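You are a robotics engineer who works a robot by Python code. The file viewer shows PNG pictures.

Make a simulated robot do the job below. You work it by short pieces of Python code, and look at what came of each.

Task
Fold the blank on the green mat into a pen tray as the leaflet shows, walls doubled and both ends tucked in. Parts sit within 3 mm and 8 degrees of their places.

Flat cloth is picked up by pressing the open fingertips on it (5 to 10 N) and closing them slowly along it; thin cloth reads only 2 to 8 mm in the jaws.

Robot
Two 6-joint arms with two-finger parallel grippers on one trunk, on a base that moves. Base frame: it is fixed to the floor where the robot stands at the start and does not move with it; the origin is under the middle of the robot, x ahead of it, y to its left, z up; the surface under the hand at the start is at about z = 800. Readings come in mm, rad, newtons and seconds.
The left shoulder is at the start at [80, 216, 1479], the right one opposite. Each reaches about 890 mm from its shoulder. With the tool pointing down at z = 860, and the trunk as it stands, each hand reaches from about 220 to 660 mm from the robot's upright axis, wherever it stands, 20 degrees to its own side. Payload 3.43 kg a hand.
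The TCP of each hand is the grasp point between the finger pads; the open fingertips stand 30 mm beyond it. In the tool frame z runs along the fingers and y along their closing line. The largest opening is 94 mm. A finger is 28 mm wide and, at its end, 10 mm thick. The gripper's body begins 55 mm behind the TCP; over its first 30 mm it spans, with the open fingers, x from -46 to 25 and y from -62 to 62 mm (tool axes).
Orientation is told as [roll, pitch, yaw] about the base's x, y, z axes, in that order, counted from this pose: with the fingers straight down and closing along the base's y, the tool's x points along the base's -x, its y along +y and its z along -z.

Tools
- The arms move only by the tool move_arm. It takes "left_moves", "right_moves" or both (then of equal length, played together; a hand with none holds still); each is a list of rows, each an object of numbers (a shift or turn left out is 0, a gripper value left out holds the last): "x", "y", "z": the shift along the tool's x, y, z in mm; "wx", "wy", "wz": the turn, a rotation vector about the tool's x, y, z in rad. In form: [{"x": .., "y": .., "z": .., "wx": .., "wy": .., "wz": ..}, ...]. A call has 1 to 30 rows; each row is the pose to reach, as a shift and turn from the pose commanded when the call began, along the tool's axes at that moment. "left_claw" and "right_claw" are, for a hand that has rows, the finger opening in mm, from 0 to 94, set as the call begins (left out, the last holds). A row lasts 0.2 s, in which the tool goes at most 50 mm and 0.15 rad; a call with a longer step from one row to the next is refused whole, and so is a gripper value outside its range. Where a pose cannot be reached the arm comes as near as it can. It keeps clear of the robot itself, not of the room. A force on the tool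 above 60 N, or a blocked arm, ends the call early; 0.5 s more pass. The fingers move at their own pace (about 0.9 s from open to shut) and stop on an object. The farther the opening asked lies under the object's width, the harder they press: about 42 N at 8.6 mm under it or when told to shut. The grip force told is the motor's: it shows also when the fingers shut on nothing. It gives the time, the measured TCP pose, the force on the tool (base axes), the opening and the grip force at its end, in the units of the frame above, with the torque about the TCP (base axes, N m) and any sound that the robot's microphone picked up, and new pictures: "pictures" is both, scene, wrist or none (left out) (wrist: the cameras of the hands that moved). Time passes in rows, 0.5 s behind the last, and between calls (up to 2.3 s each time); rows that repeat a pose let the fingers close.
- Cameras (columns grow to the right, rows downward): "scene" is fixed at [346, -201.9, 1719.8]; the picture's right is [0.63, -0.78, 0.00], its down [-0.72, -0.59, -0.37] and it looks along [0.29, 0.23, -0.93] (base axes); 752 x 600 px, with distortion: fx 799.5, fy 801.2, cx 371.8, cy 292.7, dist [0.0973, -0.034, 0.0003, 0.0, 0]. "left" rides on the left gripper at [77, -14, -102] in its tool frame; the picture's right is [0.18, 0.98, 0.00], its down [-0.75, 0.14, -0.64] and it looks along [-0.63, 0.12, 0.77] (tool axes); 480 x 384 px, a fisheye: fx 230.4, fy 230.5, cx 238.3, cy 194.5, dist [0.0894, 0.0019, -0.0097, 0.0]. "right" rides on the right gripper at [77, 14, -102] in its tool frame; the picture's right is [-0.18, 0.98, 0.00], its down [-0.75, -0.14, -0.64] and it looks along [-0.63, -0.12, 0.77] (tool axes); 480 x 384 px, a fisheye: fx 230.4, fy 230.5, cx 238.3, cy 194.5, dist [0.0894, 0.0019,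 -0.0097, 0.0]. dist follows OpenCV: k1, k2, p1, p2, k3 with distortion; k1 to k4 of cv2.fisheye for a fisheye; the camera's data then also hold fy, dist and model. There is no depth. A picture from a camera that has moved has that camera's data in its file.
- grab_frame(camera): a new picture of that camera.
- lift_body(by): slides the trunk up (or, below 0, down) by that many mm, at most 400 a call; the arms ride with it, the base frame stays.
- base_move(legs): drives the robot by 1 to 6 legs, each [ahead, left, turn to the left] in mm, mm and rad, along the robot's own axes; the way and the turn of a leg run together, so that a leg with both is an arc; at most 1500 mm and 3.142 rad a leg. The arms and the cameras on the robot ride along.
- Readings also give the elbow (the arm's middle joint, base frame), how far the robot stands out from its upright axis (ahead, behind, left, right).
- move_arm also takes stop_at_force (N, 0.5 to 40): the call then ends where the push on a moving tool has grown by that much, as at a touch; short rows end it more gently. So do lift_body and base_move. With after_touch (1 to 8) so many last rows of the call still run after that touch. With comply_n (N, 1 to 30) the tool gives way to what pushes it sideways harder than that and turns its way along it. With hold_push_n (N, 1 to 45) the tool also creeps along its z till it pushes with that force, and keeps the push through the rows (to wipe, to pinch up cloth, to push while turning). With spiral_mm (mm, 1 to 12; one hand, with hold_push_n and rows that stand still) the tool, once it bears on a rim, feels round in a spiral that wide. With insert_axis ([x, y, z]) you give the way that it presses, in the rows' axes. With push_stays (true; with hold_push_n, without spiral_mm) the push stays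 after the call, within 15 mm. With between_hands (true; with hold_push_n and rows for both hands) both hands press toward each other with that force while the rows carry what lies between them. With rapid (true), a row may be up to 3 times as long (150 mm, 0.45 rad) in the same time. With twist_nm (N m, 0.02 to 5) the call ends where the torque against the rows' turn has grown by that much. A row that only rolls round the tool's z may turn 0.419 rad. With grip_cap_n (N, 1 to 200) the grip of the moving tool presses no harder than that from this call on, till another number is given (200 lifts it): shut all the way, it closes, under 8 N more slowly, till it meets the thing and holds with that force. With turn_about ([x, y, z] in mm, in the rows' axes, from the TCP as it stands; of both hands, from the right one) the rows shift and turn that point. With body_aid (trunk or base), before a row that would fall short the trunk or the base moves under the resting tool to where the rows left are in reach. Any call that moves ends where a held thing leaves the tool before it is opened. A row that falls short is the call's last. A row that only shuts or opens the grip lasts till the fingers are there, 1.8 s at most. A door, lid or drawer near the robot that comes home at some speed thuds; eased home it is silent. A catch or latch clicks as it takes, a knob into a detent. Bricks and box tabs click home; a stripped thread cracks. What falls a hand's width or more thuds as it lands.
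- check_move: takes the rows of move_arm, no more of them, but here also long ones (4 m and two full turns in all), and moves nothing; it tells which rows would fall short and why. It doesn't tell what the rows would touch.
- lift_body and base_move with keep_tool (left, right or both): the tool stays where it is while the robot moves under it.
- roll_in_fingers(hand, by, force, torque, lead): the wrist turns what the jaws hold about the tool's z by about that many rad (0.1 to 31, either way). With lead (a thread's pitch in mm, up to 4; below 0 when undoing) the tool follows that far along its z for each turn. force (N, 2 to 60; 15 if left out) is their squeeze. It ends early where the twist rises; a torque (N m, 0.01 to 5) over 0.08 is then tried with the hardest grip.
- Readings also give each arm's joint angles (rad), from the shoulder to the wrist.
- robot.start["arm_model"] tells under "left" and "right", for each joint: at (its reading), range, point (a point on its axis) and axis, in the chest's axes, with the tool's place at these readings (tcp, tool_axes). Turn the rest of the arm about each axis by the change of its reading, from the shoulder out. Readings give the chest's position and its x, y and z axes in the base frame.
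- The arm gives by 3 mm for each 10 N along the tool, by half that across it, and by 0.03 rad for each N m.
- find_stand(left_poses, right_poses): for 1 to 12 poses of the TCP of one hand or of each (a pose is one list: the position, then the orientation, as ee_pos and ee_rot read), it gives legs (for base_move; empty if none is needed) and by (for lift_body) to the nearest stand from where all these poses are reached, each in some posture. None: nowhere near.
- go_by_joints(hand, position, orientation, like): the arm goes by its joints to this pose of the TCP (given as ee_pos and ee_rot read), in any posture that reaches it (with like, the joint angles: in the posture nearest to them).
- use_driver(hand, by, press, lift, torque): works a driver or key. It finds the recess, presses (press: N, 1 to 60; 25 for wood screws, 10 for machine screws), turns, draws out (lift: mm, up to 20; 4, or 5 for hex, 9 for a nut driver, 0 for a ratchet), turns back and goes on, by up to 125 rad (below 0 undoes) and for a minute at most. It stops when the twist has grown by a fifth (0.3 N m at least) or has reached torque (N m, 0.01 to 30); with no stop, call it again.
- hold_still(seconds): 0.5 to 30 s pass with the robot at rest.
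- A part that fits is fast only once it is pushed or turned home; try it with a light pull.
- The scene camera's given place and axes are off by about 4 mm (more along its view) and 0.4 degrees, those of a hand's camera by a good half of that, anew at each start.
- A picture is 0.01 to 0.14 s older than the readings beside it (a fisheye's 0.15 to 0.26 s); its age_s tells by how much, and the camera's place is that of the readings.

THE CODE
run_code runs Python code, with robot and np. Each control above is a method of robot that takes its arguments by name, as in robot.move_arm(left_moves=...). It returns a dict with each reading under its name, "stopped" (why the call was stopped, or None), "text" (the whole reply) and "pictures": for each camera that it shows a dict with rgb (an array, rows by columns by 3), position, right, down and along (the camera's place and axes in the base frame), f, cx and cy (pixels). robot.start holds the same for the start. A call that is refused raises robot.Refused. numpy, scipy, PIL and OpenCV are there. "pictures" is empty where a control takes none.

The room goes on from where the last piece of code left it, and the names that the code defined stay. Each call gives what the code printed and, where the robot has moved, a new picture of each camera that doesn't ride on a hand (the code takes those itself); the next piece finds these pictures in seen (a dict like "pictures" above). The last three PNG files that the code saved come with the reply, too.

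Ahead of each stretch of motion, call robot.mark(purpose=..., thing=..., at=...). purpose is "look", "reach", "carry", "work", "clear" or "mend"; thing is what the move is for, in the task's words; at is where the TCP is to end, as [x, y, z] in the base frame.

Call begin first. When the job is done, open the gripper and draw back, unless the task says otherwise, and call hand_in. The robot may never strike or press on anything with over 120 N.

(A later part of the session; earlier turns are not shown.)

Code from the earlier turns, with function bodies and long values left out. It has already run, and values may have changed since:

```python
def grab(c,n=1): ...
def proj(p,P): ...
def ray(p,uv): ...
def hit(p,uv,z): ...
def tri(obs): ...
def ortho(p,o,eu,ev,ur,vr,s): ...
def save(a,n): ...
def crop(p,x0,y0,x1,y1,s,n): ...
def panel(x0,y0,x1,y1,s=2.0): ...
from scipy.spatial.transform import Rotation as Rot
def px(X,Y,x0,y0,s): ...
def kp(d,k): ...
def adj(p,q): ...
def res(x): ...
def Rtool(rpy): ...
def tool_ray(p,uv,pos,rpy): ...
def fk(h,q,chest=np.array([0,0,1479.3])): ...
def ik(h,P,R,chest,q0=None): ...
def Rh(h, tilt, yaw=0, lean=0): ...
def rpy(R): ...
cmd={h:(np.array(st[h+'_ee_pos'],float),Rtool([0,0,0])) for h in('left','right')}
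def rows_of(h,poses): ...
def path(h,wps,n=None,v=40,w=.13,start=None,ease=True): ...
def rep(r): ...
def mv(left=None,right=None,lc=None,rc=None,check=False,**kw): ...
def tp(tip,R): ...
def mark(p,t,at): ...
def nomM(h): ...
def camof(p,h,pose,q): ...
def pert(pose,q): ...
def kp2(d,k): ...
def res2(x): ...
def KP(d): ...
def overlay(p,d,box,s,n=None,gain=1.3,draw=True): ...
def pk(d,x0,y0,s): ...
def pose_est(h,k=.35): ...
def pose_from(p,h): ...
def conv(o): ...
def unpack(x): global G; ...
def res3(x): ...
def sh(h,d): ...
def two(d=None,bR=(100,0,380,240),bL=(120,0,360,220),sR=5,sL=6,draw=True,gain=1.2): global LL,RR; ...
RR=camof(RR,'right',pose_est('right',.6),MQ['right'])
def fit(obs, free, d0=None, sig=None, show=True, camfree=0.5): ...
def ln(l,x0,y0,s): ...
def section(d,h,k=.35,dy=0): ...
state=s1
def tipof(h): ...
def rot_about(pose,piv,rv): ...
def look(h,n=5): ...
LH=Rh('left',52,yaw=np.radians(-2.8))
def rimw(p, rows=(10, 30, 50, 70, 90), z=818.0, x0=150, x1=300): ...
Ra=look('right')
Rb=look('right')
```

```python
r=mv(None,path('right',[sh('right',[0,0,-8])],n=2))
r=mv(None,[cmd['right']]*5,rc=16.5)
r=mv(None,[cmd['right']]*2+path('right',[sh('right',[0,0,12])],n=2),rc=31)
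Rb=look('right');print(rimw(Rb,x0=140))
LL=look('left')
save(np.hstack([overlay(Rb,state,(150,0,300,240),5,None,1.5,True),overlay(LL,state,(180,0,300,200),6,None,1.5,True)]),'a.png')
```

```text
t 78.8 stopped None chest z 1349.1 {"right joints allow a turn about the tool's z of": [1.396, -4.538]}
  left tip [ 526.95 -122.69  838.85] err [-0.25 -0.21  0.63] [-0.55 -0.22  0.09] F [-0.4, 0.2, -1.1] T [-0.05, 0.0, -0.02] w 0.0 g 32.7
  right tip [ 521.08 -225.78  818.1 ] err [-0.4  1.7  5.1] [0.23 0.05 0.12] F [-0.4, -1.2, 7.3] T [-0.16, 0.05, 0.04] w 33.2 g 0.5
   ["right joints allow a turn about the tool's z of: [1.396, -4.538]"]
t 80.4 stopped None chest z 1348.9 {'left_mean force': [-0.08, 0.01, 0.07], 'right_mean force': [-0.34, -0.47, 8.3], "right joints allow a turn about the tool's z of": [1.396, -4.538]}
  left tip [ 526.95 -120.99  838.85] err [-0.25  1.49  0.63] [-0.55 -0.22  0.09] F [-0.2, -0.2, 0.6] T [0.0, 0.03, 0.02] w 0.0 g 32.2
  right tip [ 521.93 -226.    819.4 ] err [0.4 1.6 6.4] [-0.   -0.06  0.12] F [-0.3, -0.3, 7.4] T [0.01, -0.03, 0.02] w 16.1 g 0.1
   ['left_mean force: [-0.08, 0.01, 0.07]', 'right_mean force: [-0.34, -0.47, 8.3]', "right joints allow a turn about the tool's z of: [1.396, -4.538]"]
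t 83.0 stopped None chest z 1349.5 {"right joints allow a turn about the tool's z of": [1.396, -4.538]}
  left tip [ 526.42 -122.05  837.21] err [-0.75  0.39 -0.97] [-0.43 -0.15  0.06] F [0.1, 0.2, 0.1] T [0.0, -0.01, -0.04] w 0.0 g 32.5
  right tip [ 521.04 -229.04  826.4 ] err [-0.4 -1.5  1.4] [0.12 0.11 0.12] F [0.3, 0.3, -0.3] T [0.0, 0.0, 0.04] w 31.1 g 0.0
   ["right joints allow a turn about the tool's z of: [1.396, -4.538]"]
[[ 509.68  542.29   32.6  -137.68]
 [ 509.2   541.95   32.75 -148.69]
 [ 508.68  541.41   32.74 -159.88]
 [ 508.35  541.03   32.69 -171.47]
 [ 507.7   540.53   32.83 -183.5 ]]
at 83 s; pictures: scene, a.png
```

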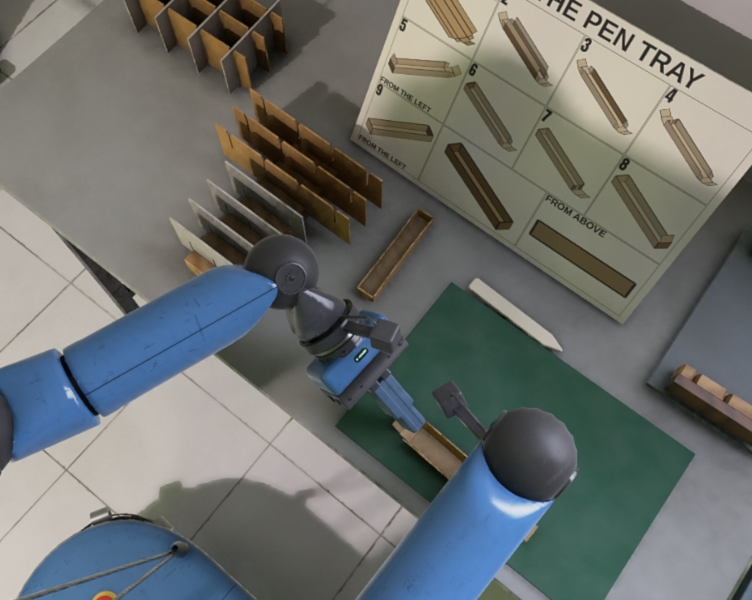

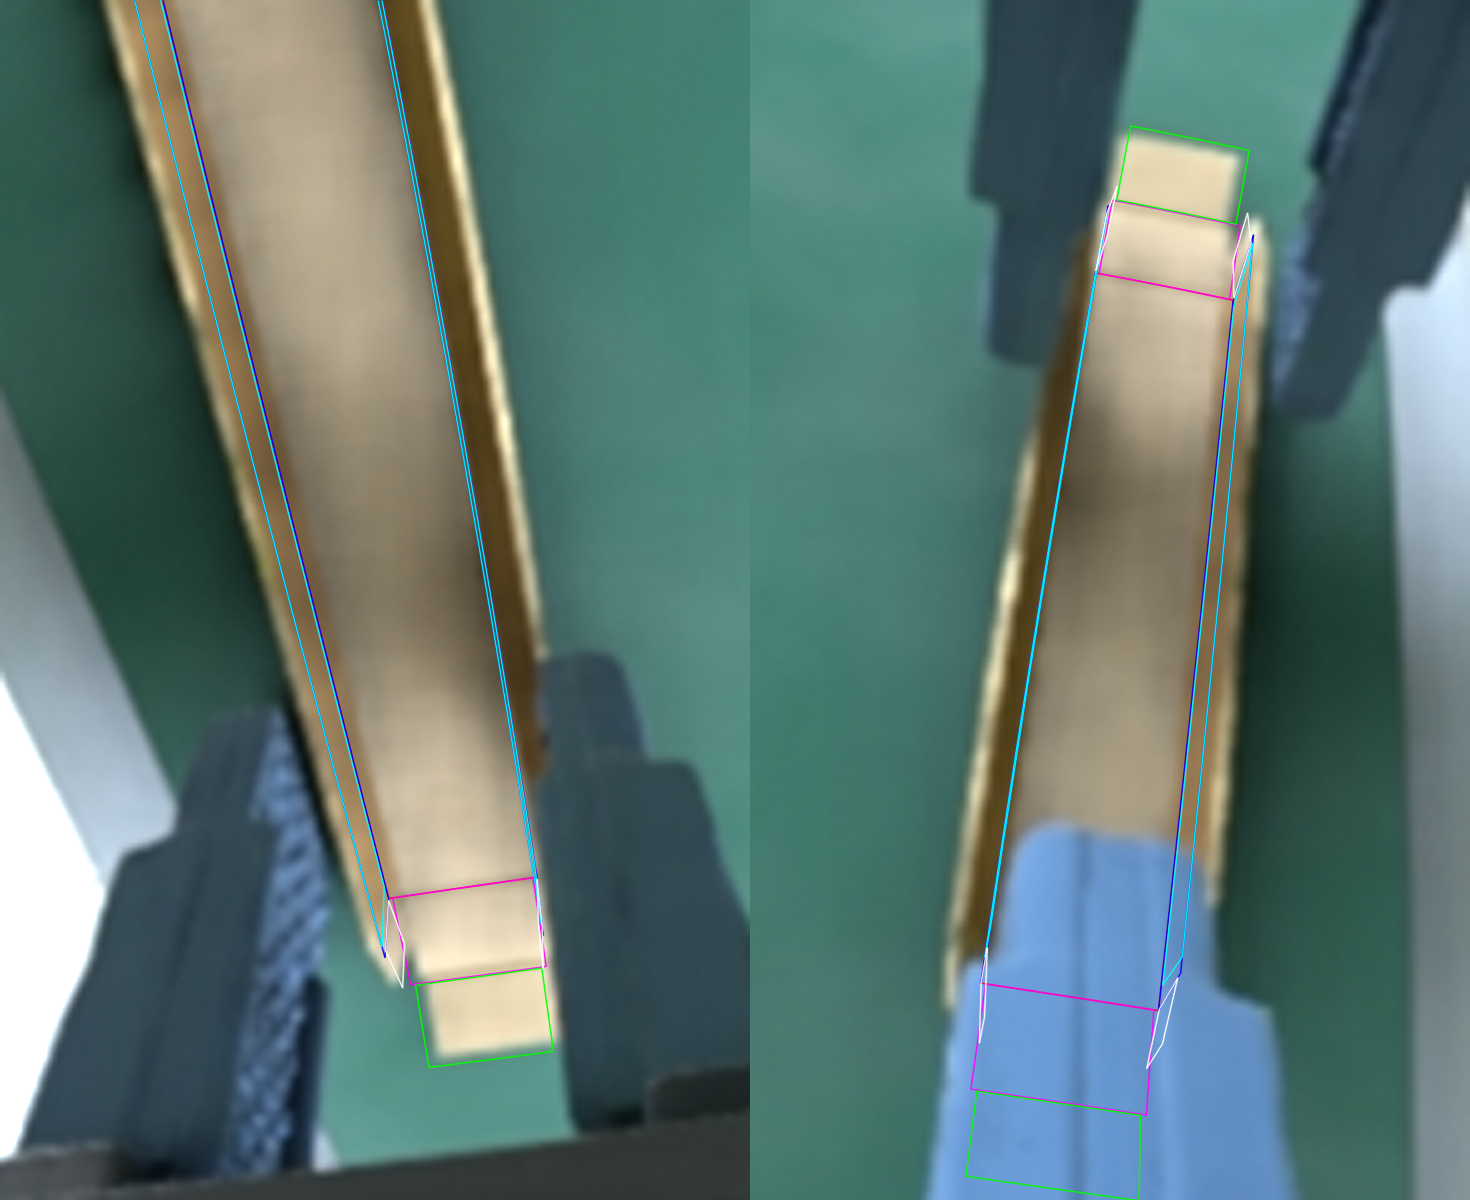

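```python
Rb=look('right');print(rimw(Rb,x0=140))
LL=look('left')
state.update(wN=78,wF=70,x=522.8)
save(np.hstack([overlay(Rb,state,(150,0,300,240),5,None,1.5,True),overlay(LL,state,(180,0,300,200),6,None,1.5,True)]),'a.png')
save(np.hstack([overlay(Rb,state,(150,0,300,240),5,None,1.5,False),overlay(LL,state,(180,0,300,200),6,None,1.5,False)]),'b.png')
```

```text
[[ 508.33  543.24   34.91 -137.22]
 [ 507.82  542.94   35.11 -148.25]
 [ 507.6   542.41   34.81 -159.55]
 [ 507.26  542.11   34.86 -171.16]
 [ 506.46  541.45   34.99 -183.16]]
at 84 s; pictures: a.png, b.png
```

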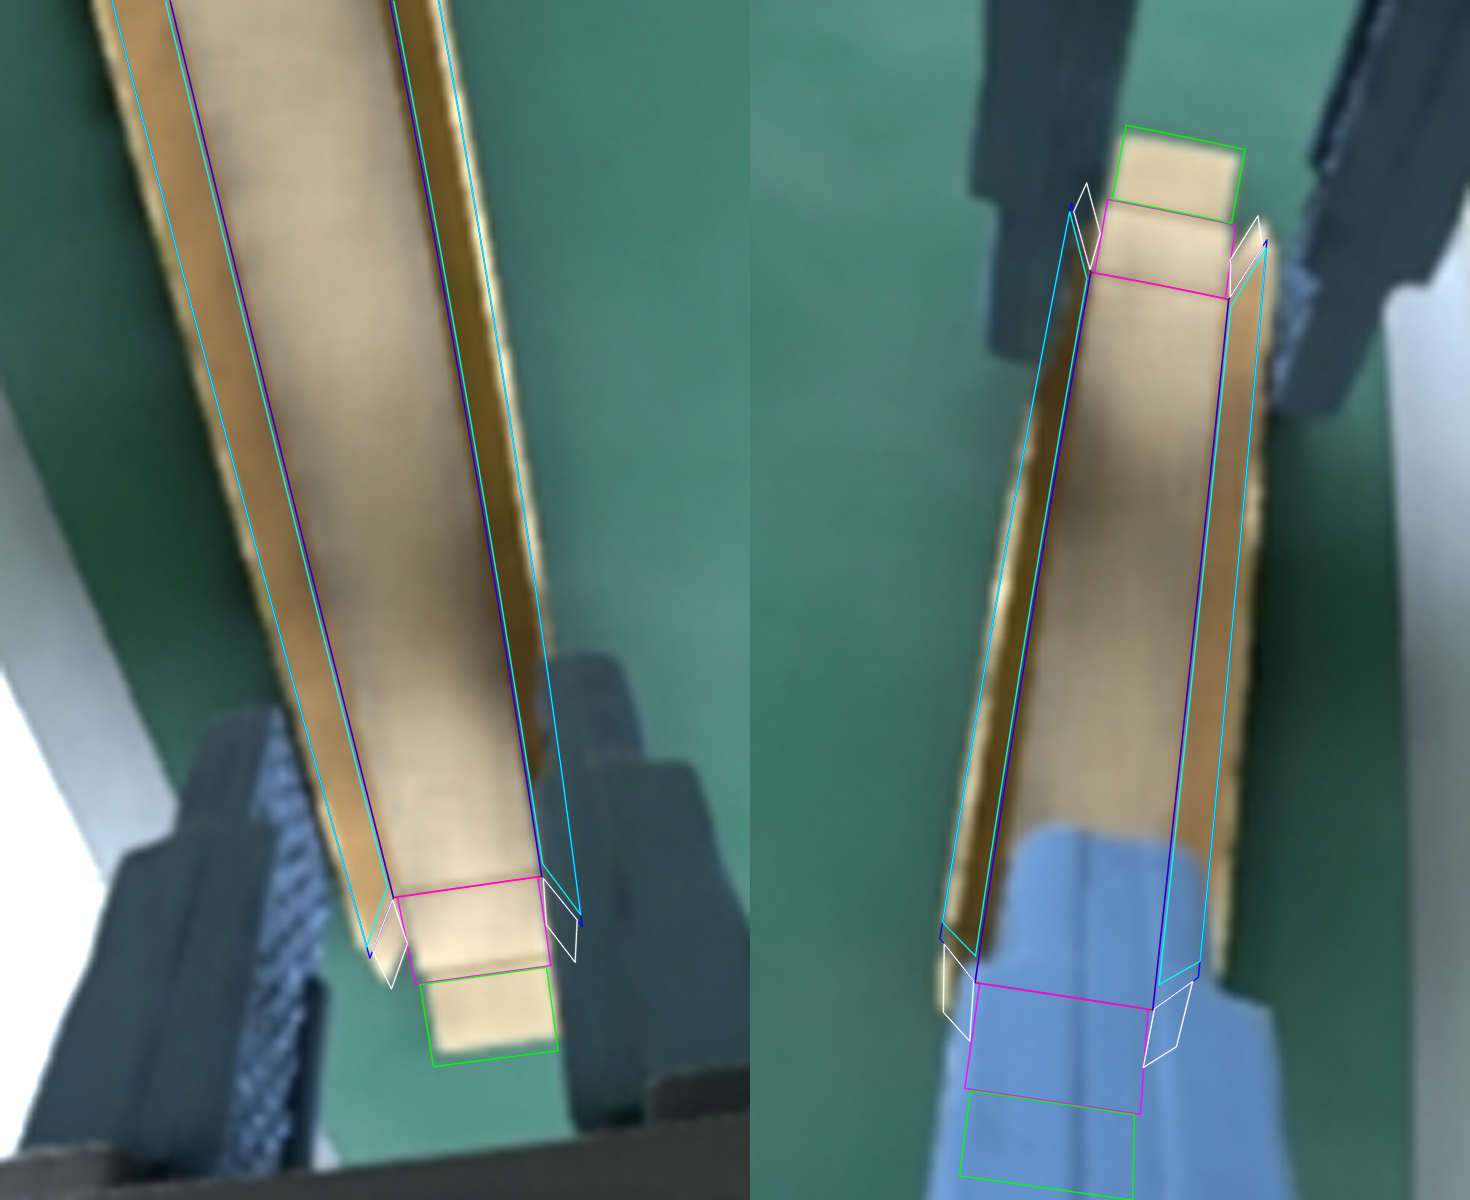

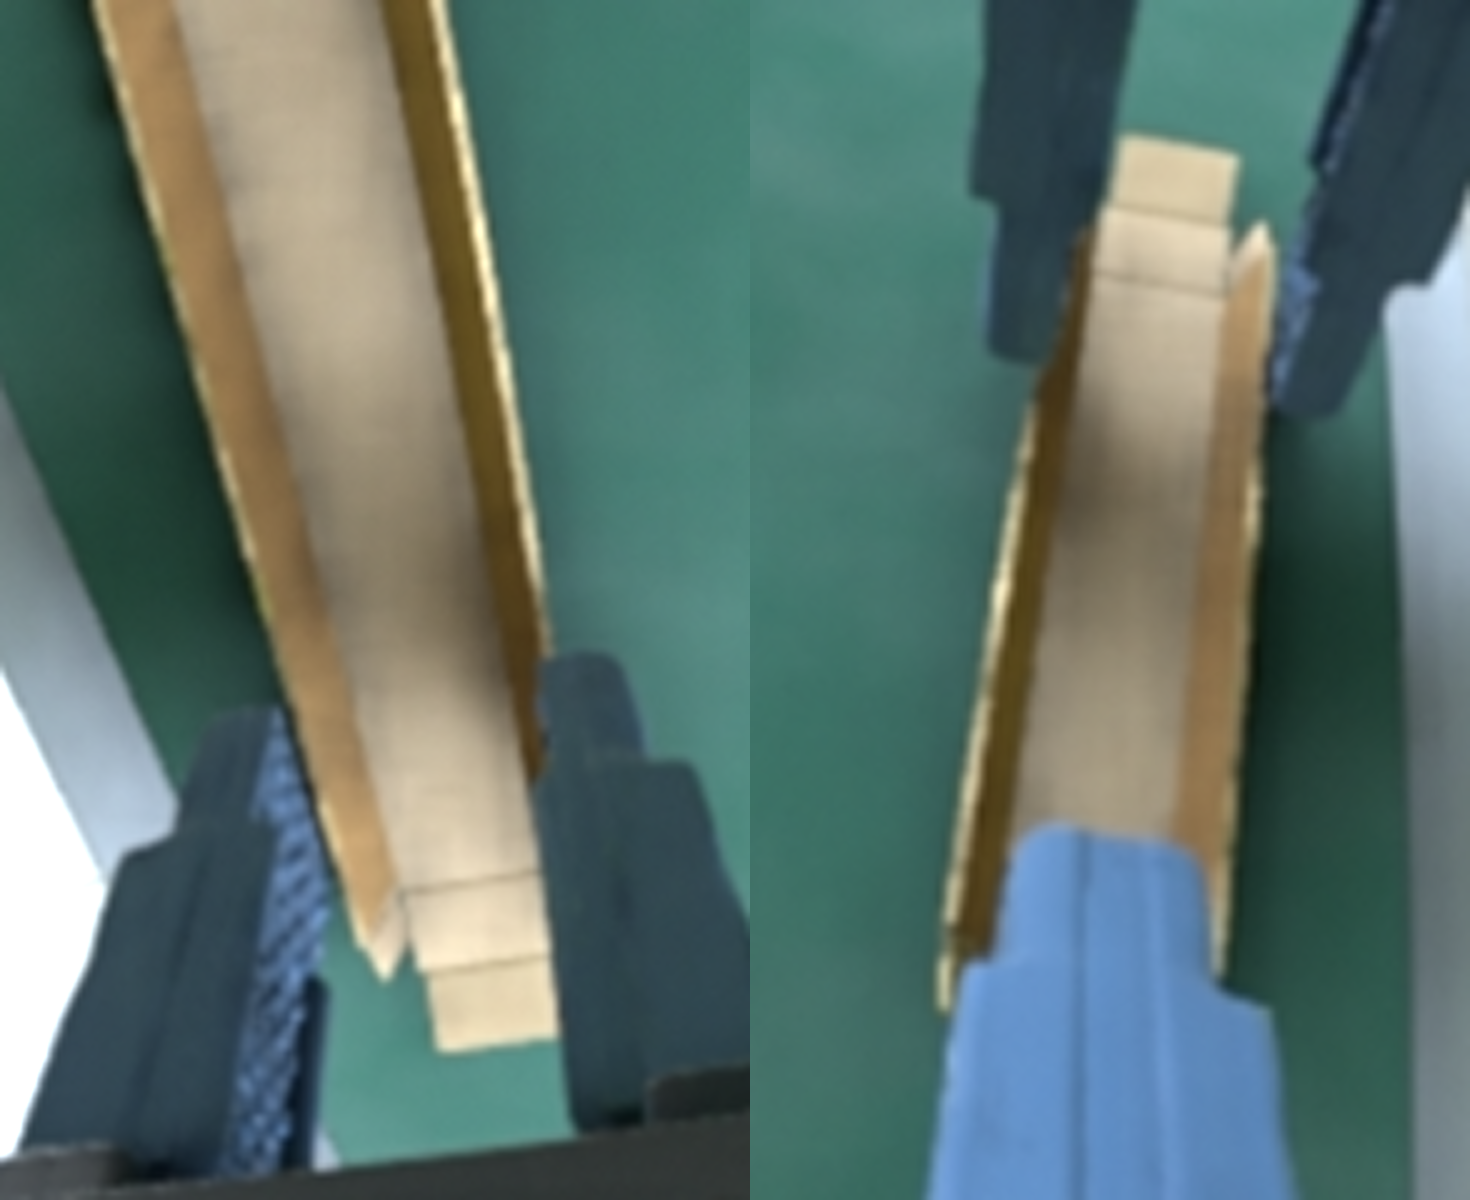

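```python
mark('mend','long walls',sh('right',[.5,0,-12])[0])
r=mv(None,[cmd['right']]*2+path('right',[sh('right',[.5,0,-12])],n=3),rc=44)
if abs(r['right_wrist_force'][2])<2.5:
    r=mv(None,[cmd['right']]*5,rc=13.6)
Ra=look('right')
state.update(wN=124,wF=124)
LL=look('left')
save(np.hstack([overlay(Ra,state,(150,0,300,240),5,None,1.5,True),overlay(LL,state,(180,0,300,200),6,None,1.5,True)]),'a.png')
```

```text
t 86.1 stopped None chest z 1349.5 {"right joints allow a turn about the tool's z of": [1.396, -4.538]}
  left tip [ 526.52 -122.05  837.11] err [-0.65  0.39 -1.07] [-0.43 -0.15  0.06] F [0.5, 0.1, -0.7] T [-0.02, 0.0, 0.03] w 0.0 g 32.6
  right tip [ 521.88 -226.29  813.9 ] err [0.  1.3 0.9] [ 0.01  0.23 -0.39] F [-0.3, 0.7, 0.0] T [-0.03, 0.0, -0.03] w 44.2 g 0.0
   ["right joints allow a turn about the tool's z of: [1.396, -4.538]"]
t 88.7 stopped None chest z 1349.5 {'left_mean force': [0.01, 0.08, 0.0], 'right_mean force': [-0.02, -0.05, 0.02], "right joints allow a turn about the tool's z of": [1.396, -4.538]}
  left tip [ 526.52 -122.15  837.11] err [-0.65  0.29 -1.07] [-0.43 -0.15  0.06] F [0.7, -0.1, 0.1] T [0.03, 0.02, -0.02] w 0.0 g 32.8
  right tip [ 522.57 -227.62  814.3 ] err [ 0.5 -0.2  1.3] [ 0.34 -0.13 -0.39] F [0.5, 0.1, 0.1] T [0.02, 0.03, -0.01] w 13.8 g 0.0
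   ['left_mean force: [0.01, 0.08, 0.0]', 'right_mean force: [-0.02, -0.05, 0.02]', "right joints allow a turn about the tool's z of: [1.396, -4.538]"]
at 89 s; pictures: scene, a.png
```

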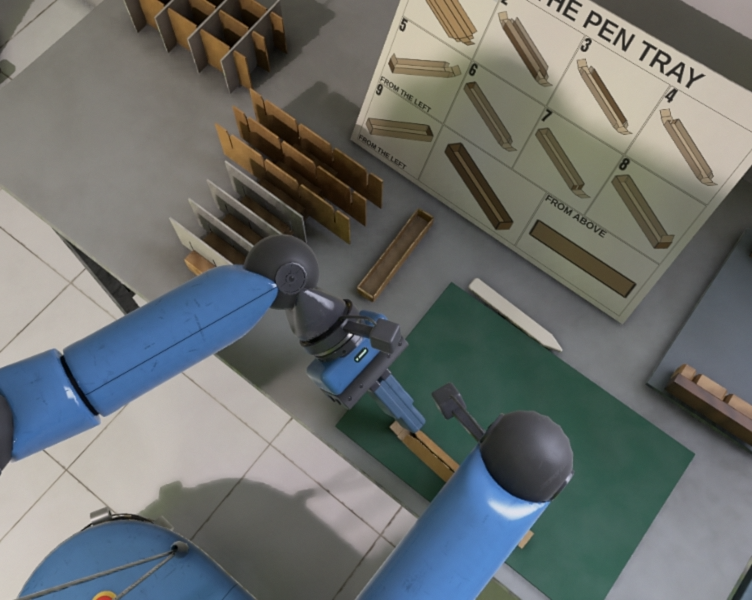

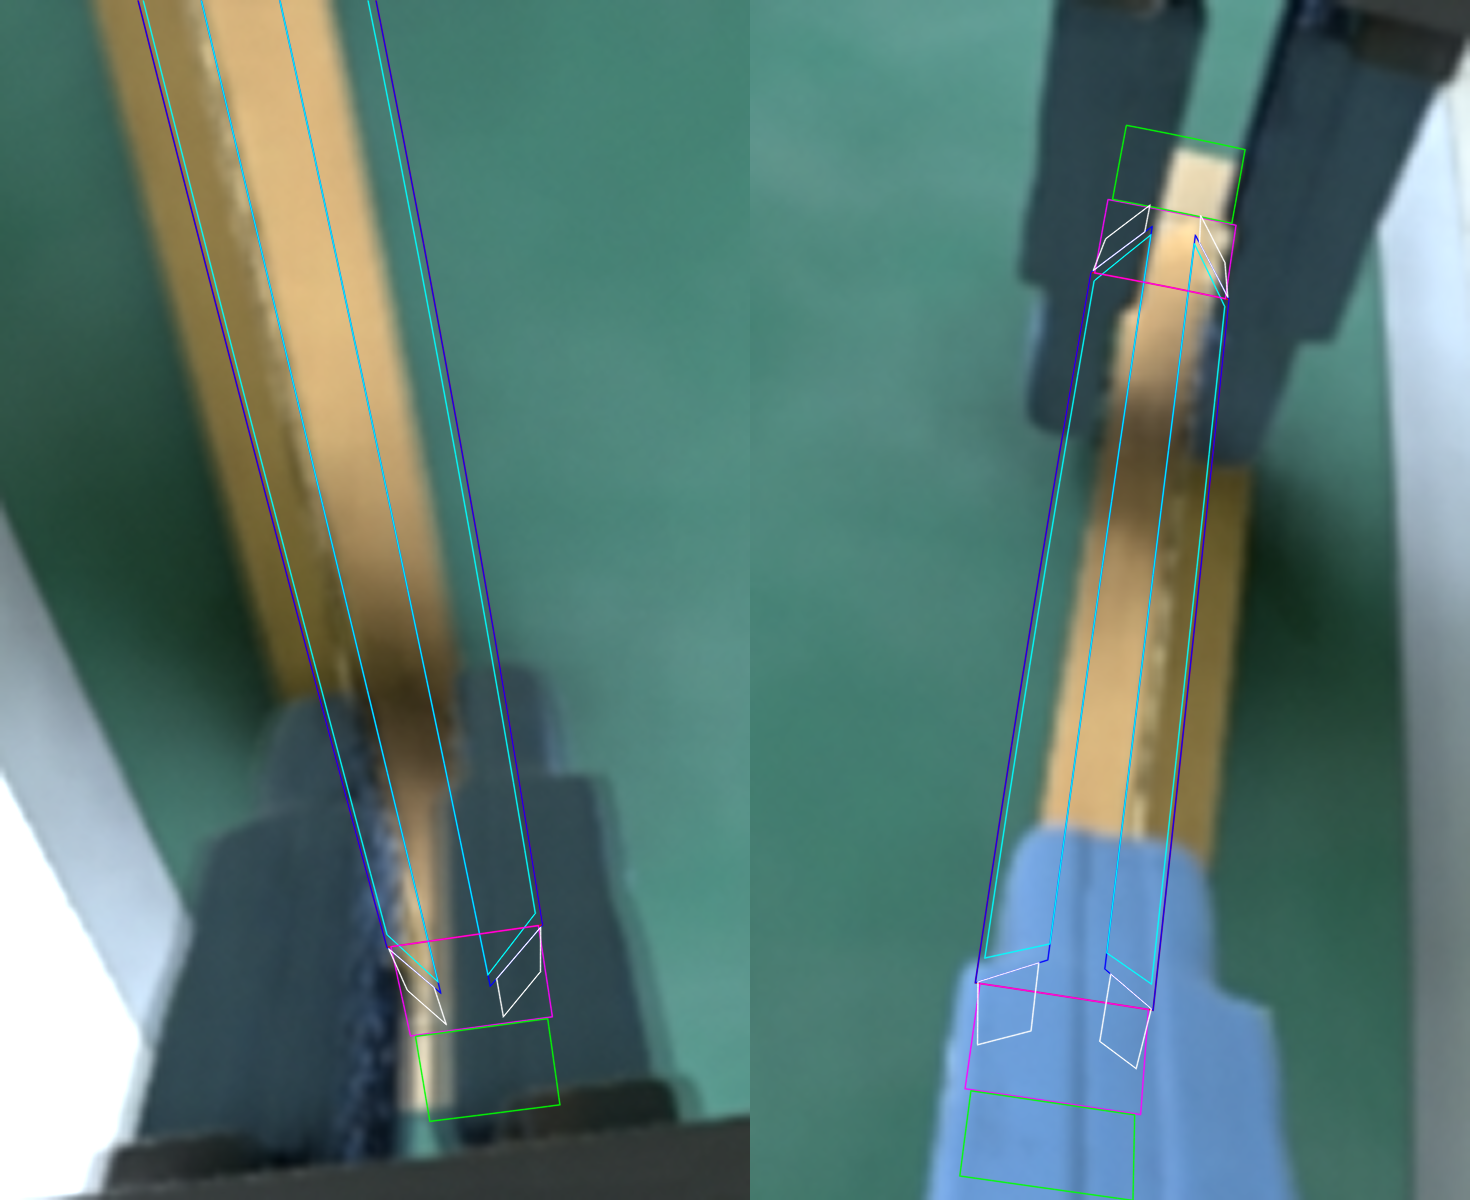

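```python
RR=look('right');LL=look('left');SS=look('scene')
save(np.hstack([overlay(RR,state,(150,0,300,240),5,None,1.3,False),overlay(LL,state,(180,0,300,200),6,None,1.3,False)]),'a.png')
overlay(SS,state,(380,400,550,560),8,'b.png',1.4,False)
```

```text
at 91 s; pictures: a.png, b.png
```

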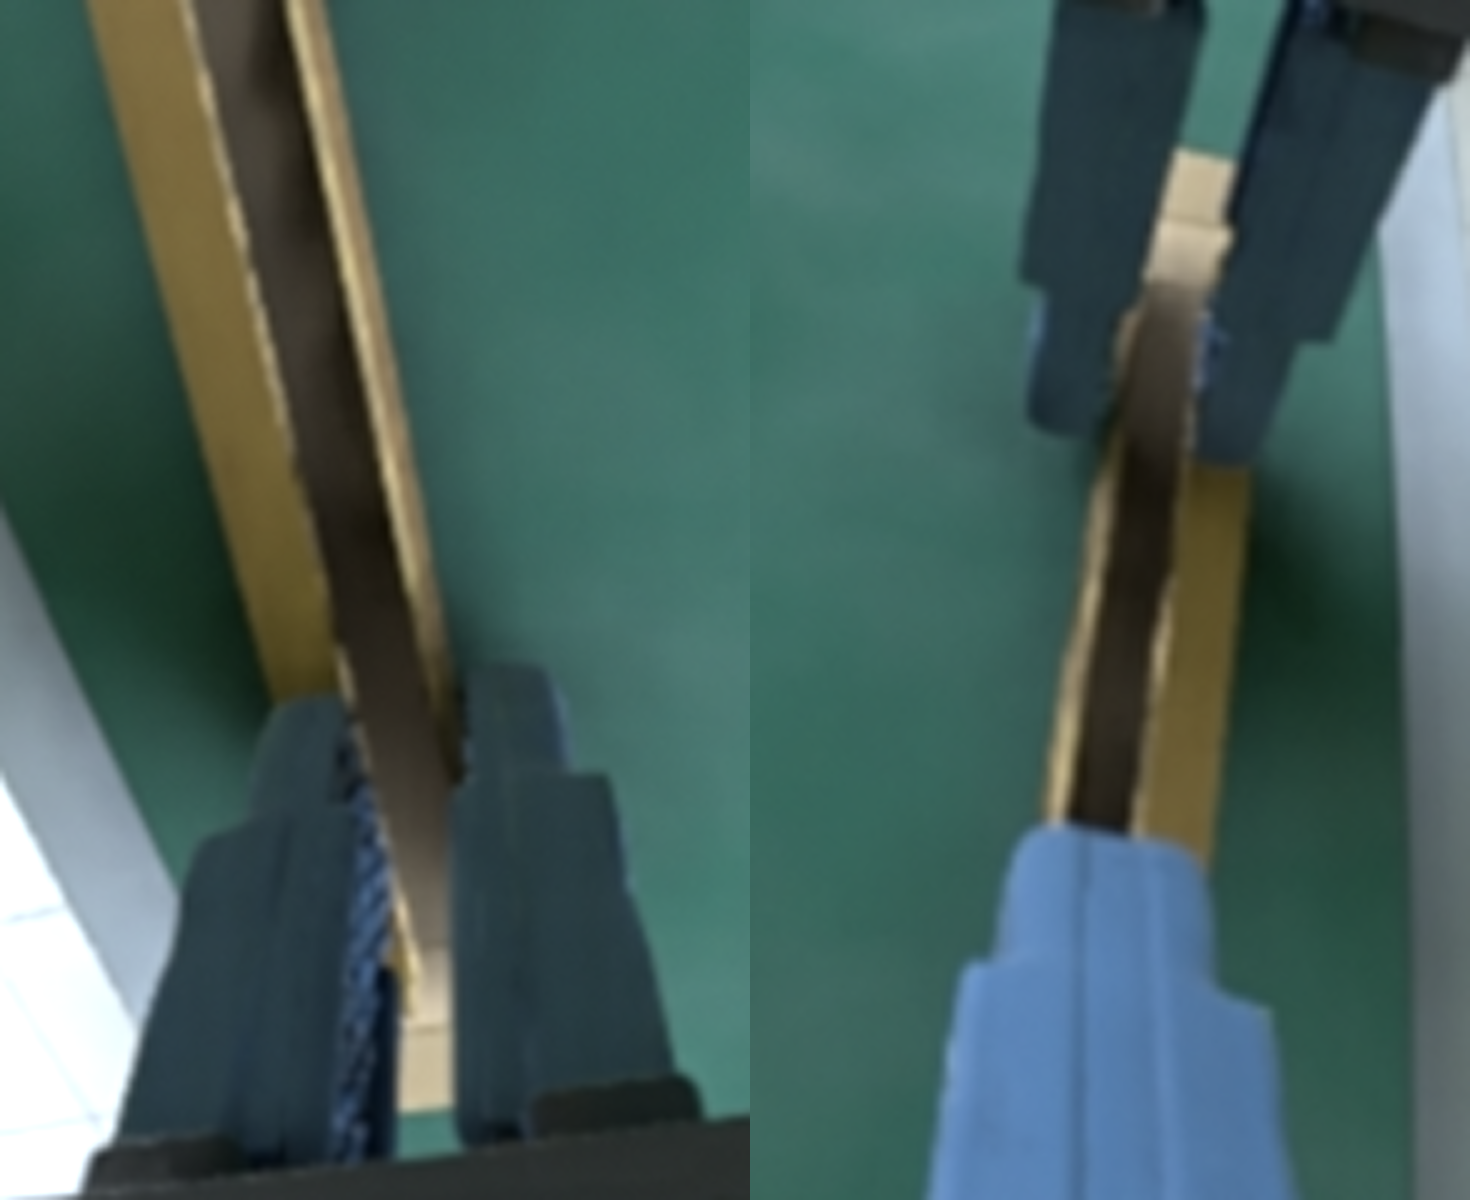

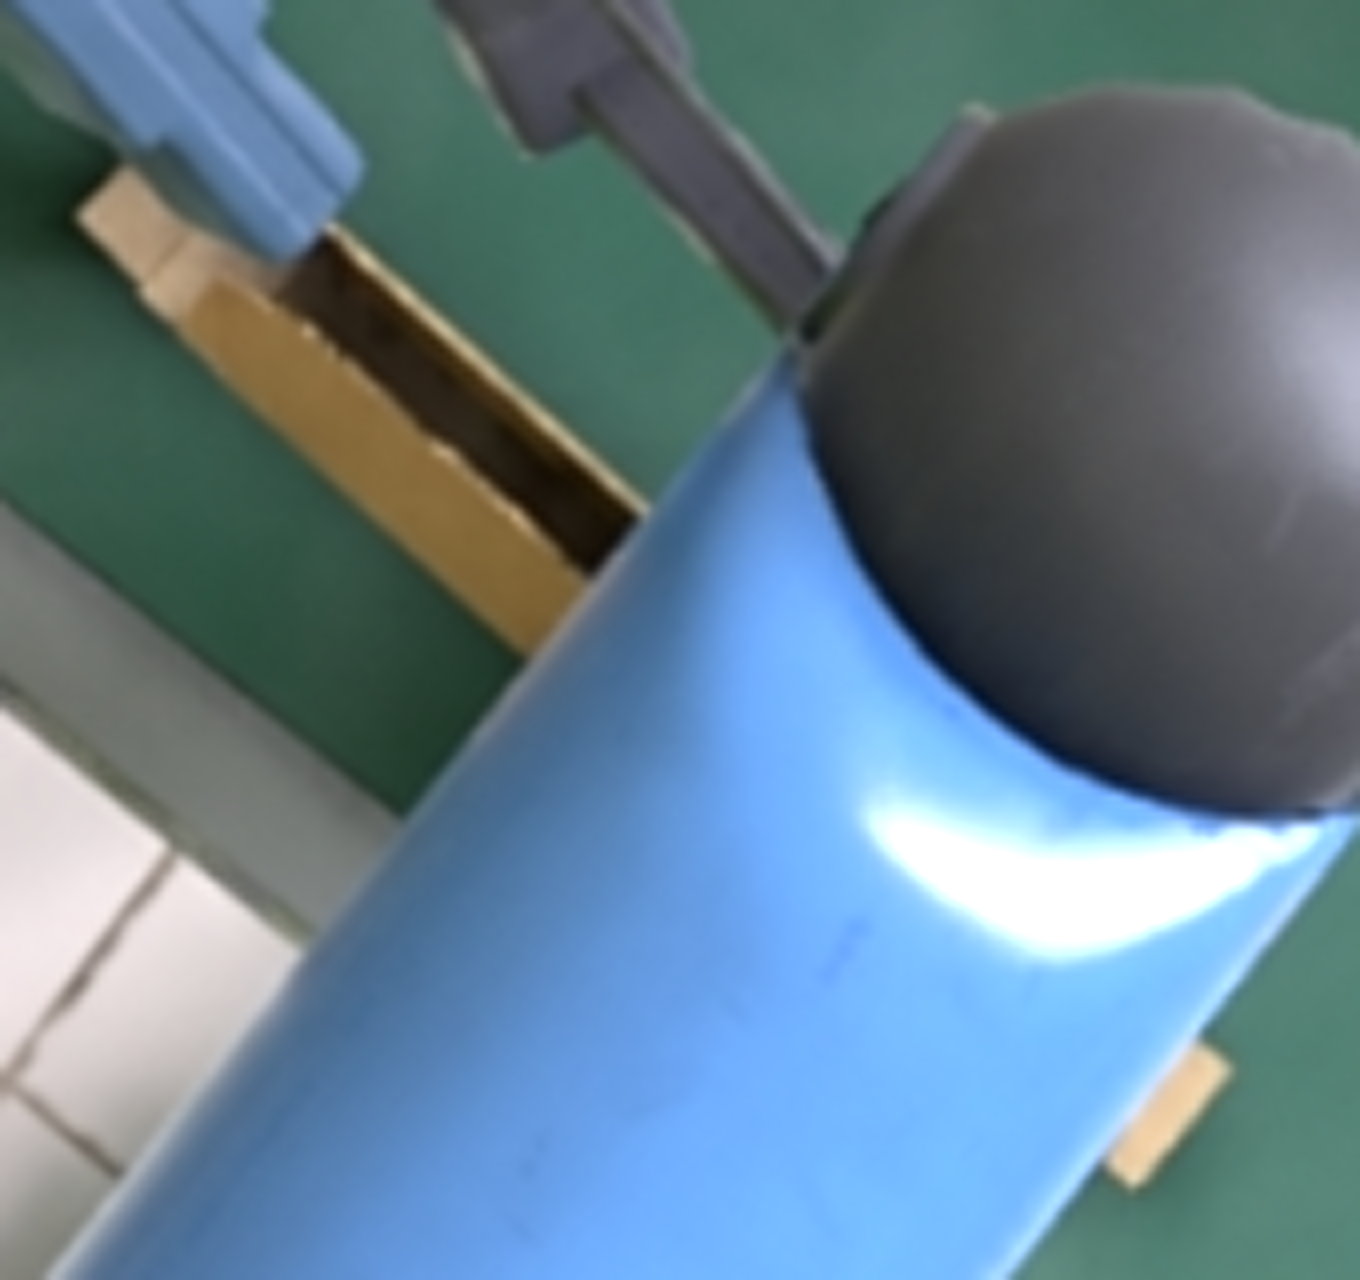

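```python
RH=Rh('right',50,yaw=np.radians(-2.7))
pr=[cmd['right']]*2+path('right',[sh('right',[0,0,14]),tp([534,-246,842],RH)],n=10)
mv(None,pr,check=True)
r=mv(None,pr,rc=26)
r=robot.hold_still(seconds=1);rep(r)
RR=look('right');LL=look('left');state.update(x=517,wN=102,wF=105)
save(np.hstack([overlay(RR,state,(170,0,300,200),6,None,1.3,False),overlay(LL,state,(180,0,300,200),6,None,1.3,False)]),'a.png')
```

```text
every row is in reach
t 95.0 stopped None chest z 1349.5 {"right joints allow a turn about the tool's z of": [1.571, -4.189]}
  left tip [ 526.52 -122.15  837.11] err [-0.65  0.29 -1.07] [-0.43 -0.15  0.06] F [-0.1, -1.1, -1.8] T [-0.01, -0.01, 0.02] w 0.0 g 32.9
  right tip [ 533.69 -245.72  844.05] err [-0.32  0.26  2.02] [ 0.07 -0.15  0.11] F [0.6, 0.6, -0.6] T [0.0, 0.01, 0.02] w 26.0 g 0.0
   ["right joints allow a turn about the tool's z of: [1.571, -4.189]"]
t 96.0 stopped None chest z 1349.5 {'left_mean force': [-0.26, 0.18, -0.23], 'right_mean force': [0.04, -0.14, -0.21]}
  left tip [ 526.52 -122.15  837.11] err [-0.65  0.29 -1.07] [-0.43 -0.15  0.06] F [0.9, 0.0, -0.1] T [0.03, 0.02, 0.01] w 0.0 g 32.5
  right tip [ 533.91 -245.64  843.82] err [-0.22  0.36  1.82] [ 0.01 -0.18 -0.17] F [0.3, 0.0, 0.2] T [0.03, 0.0, 0.06] w 26.0 g 0.0
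   ['left_mean force: [-0.26, 0.18, -0.23]', 'right_mean force: [0.04, -0.14, -0.21]']
at 96 s; pictures: scene, a.png
```

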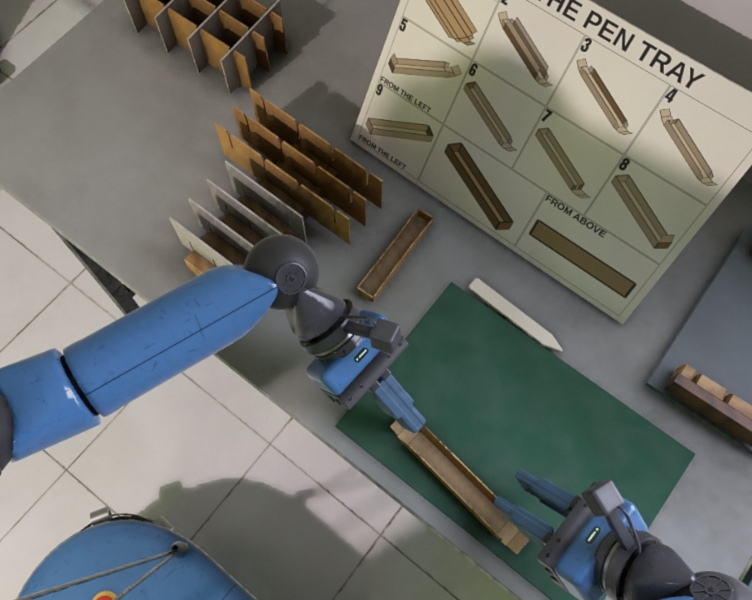

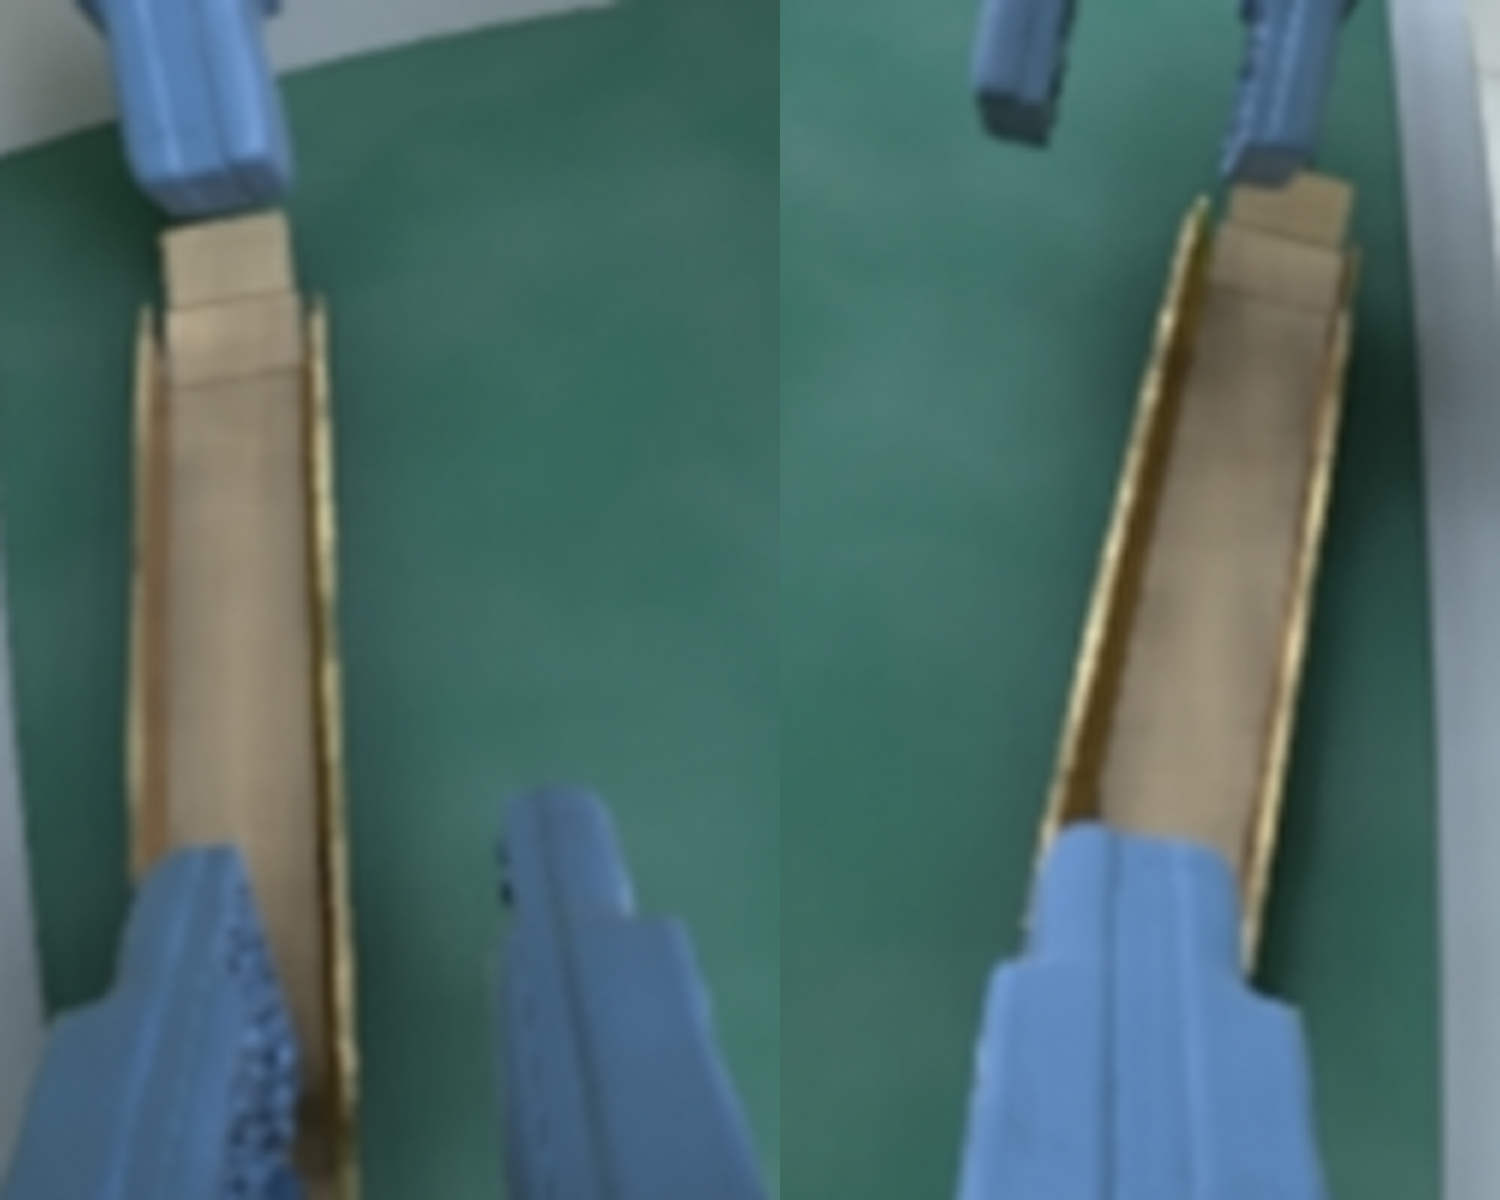

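```python
KP0=KP
def KP(d):
    K=KP0(d);R=Rot.from_euler('xyz',[d['roll'],d['pitch'],d['yaw']],degrees=True).as_matrix()
    for E,e in(('L',-1),('R',1)):
        for s,S in((-1,'N'),(1,'F')):
            a=np.radians(d['w'+S]);wn=R@np.array([0,-s*np.sin(a),np.cos(a)])
            K['m'+E+S]=K['w'+E+S]+.5*wn;K['k'+E+S]=K['i'+E+S]+1.3*wn
    return K
SS=look('scene')
o1=pk(dict(tLN=(160,232),tLF=(283,208),eLN=(165,312),eLF=(298,290),aoLN=(147,303),aoLF=(318,293)),170,0,6)
l1=ln([('mLN','mRN',(142,370),(136,600),(135,820)),('mLF','mRF',(321,370),(329,550),(344,900),(352,1150)),('kLN','kRN',(167,450),(168,800)),('kLF','kRF',(306,450),(318,850)),('fLN','fLF',(190,384),(280,369))],170,0,6)
o2=pk({k:(v[0]-780,v[1]) for k,v in dict(tRN=(1355,186),eRN=(1343,252),eRF=(1219,222),aoRN=(1356,245),aoRF=(1203,194)).items()},180,0,6)
l2=ln([(a,b,*[(q[0]-780,q[1]) for q in qs]) for a,b,*qs in[('mLN','mRN',(1340,360),(1310,560),(1262,860)),('mLF','mRF',(1160,350),(1092,640),(1047,840)),('kLN','kRN',(1308,480),(1250,840)),('kLF','kRF',(1183,380),(1102,780)),('fRN','fRF',(1225,288),(1320,310))]],180,0,6)
state.update(wN=90,wF=80,iN=180,iF=180,z=802.6)
s1=fit([(RR,o1,l1),(LL,o2,l2)],['x','y','z','yaw','wN','wF','iN','iF'],sig=dict(z=.7),camfree=.7);state=s1
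save(np.hstack([overlay(RR,state,(170,0,300,200),6,None,1.3),overlay(LL,state,(180,0,300,200),6,None,1.3)]),'a.png')
overlay(SS,state,(380,400,550,560),8,'b.png',1.4)
```

```text
x=512.9(0.5) y=-194.7(0.7) z=801.8(0.5) yaw=-96.3(0.1) wN=90.8(0.9) wF=70.9(0.9) iN=181.5(1.1) iF=179.7(1.1) rms 1.34 [-0.17 -0.24  0.27  0.25  0.22  0.51]
at 98 s; pictures: a.png, b.png
```

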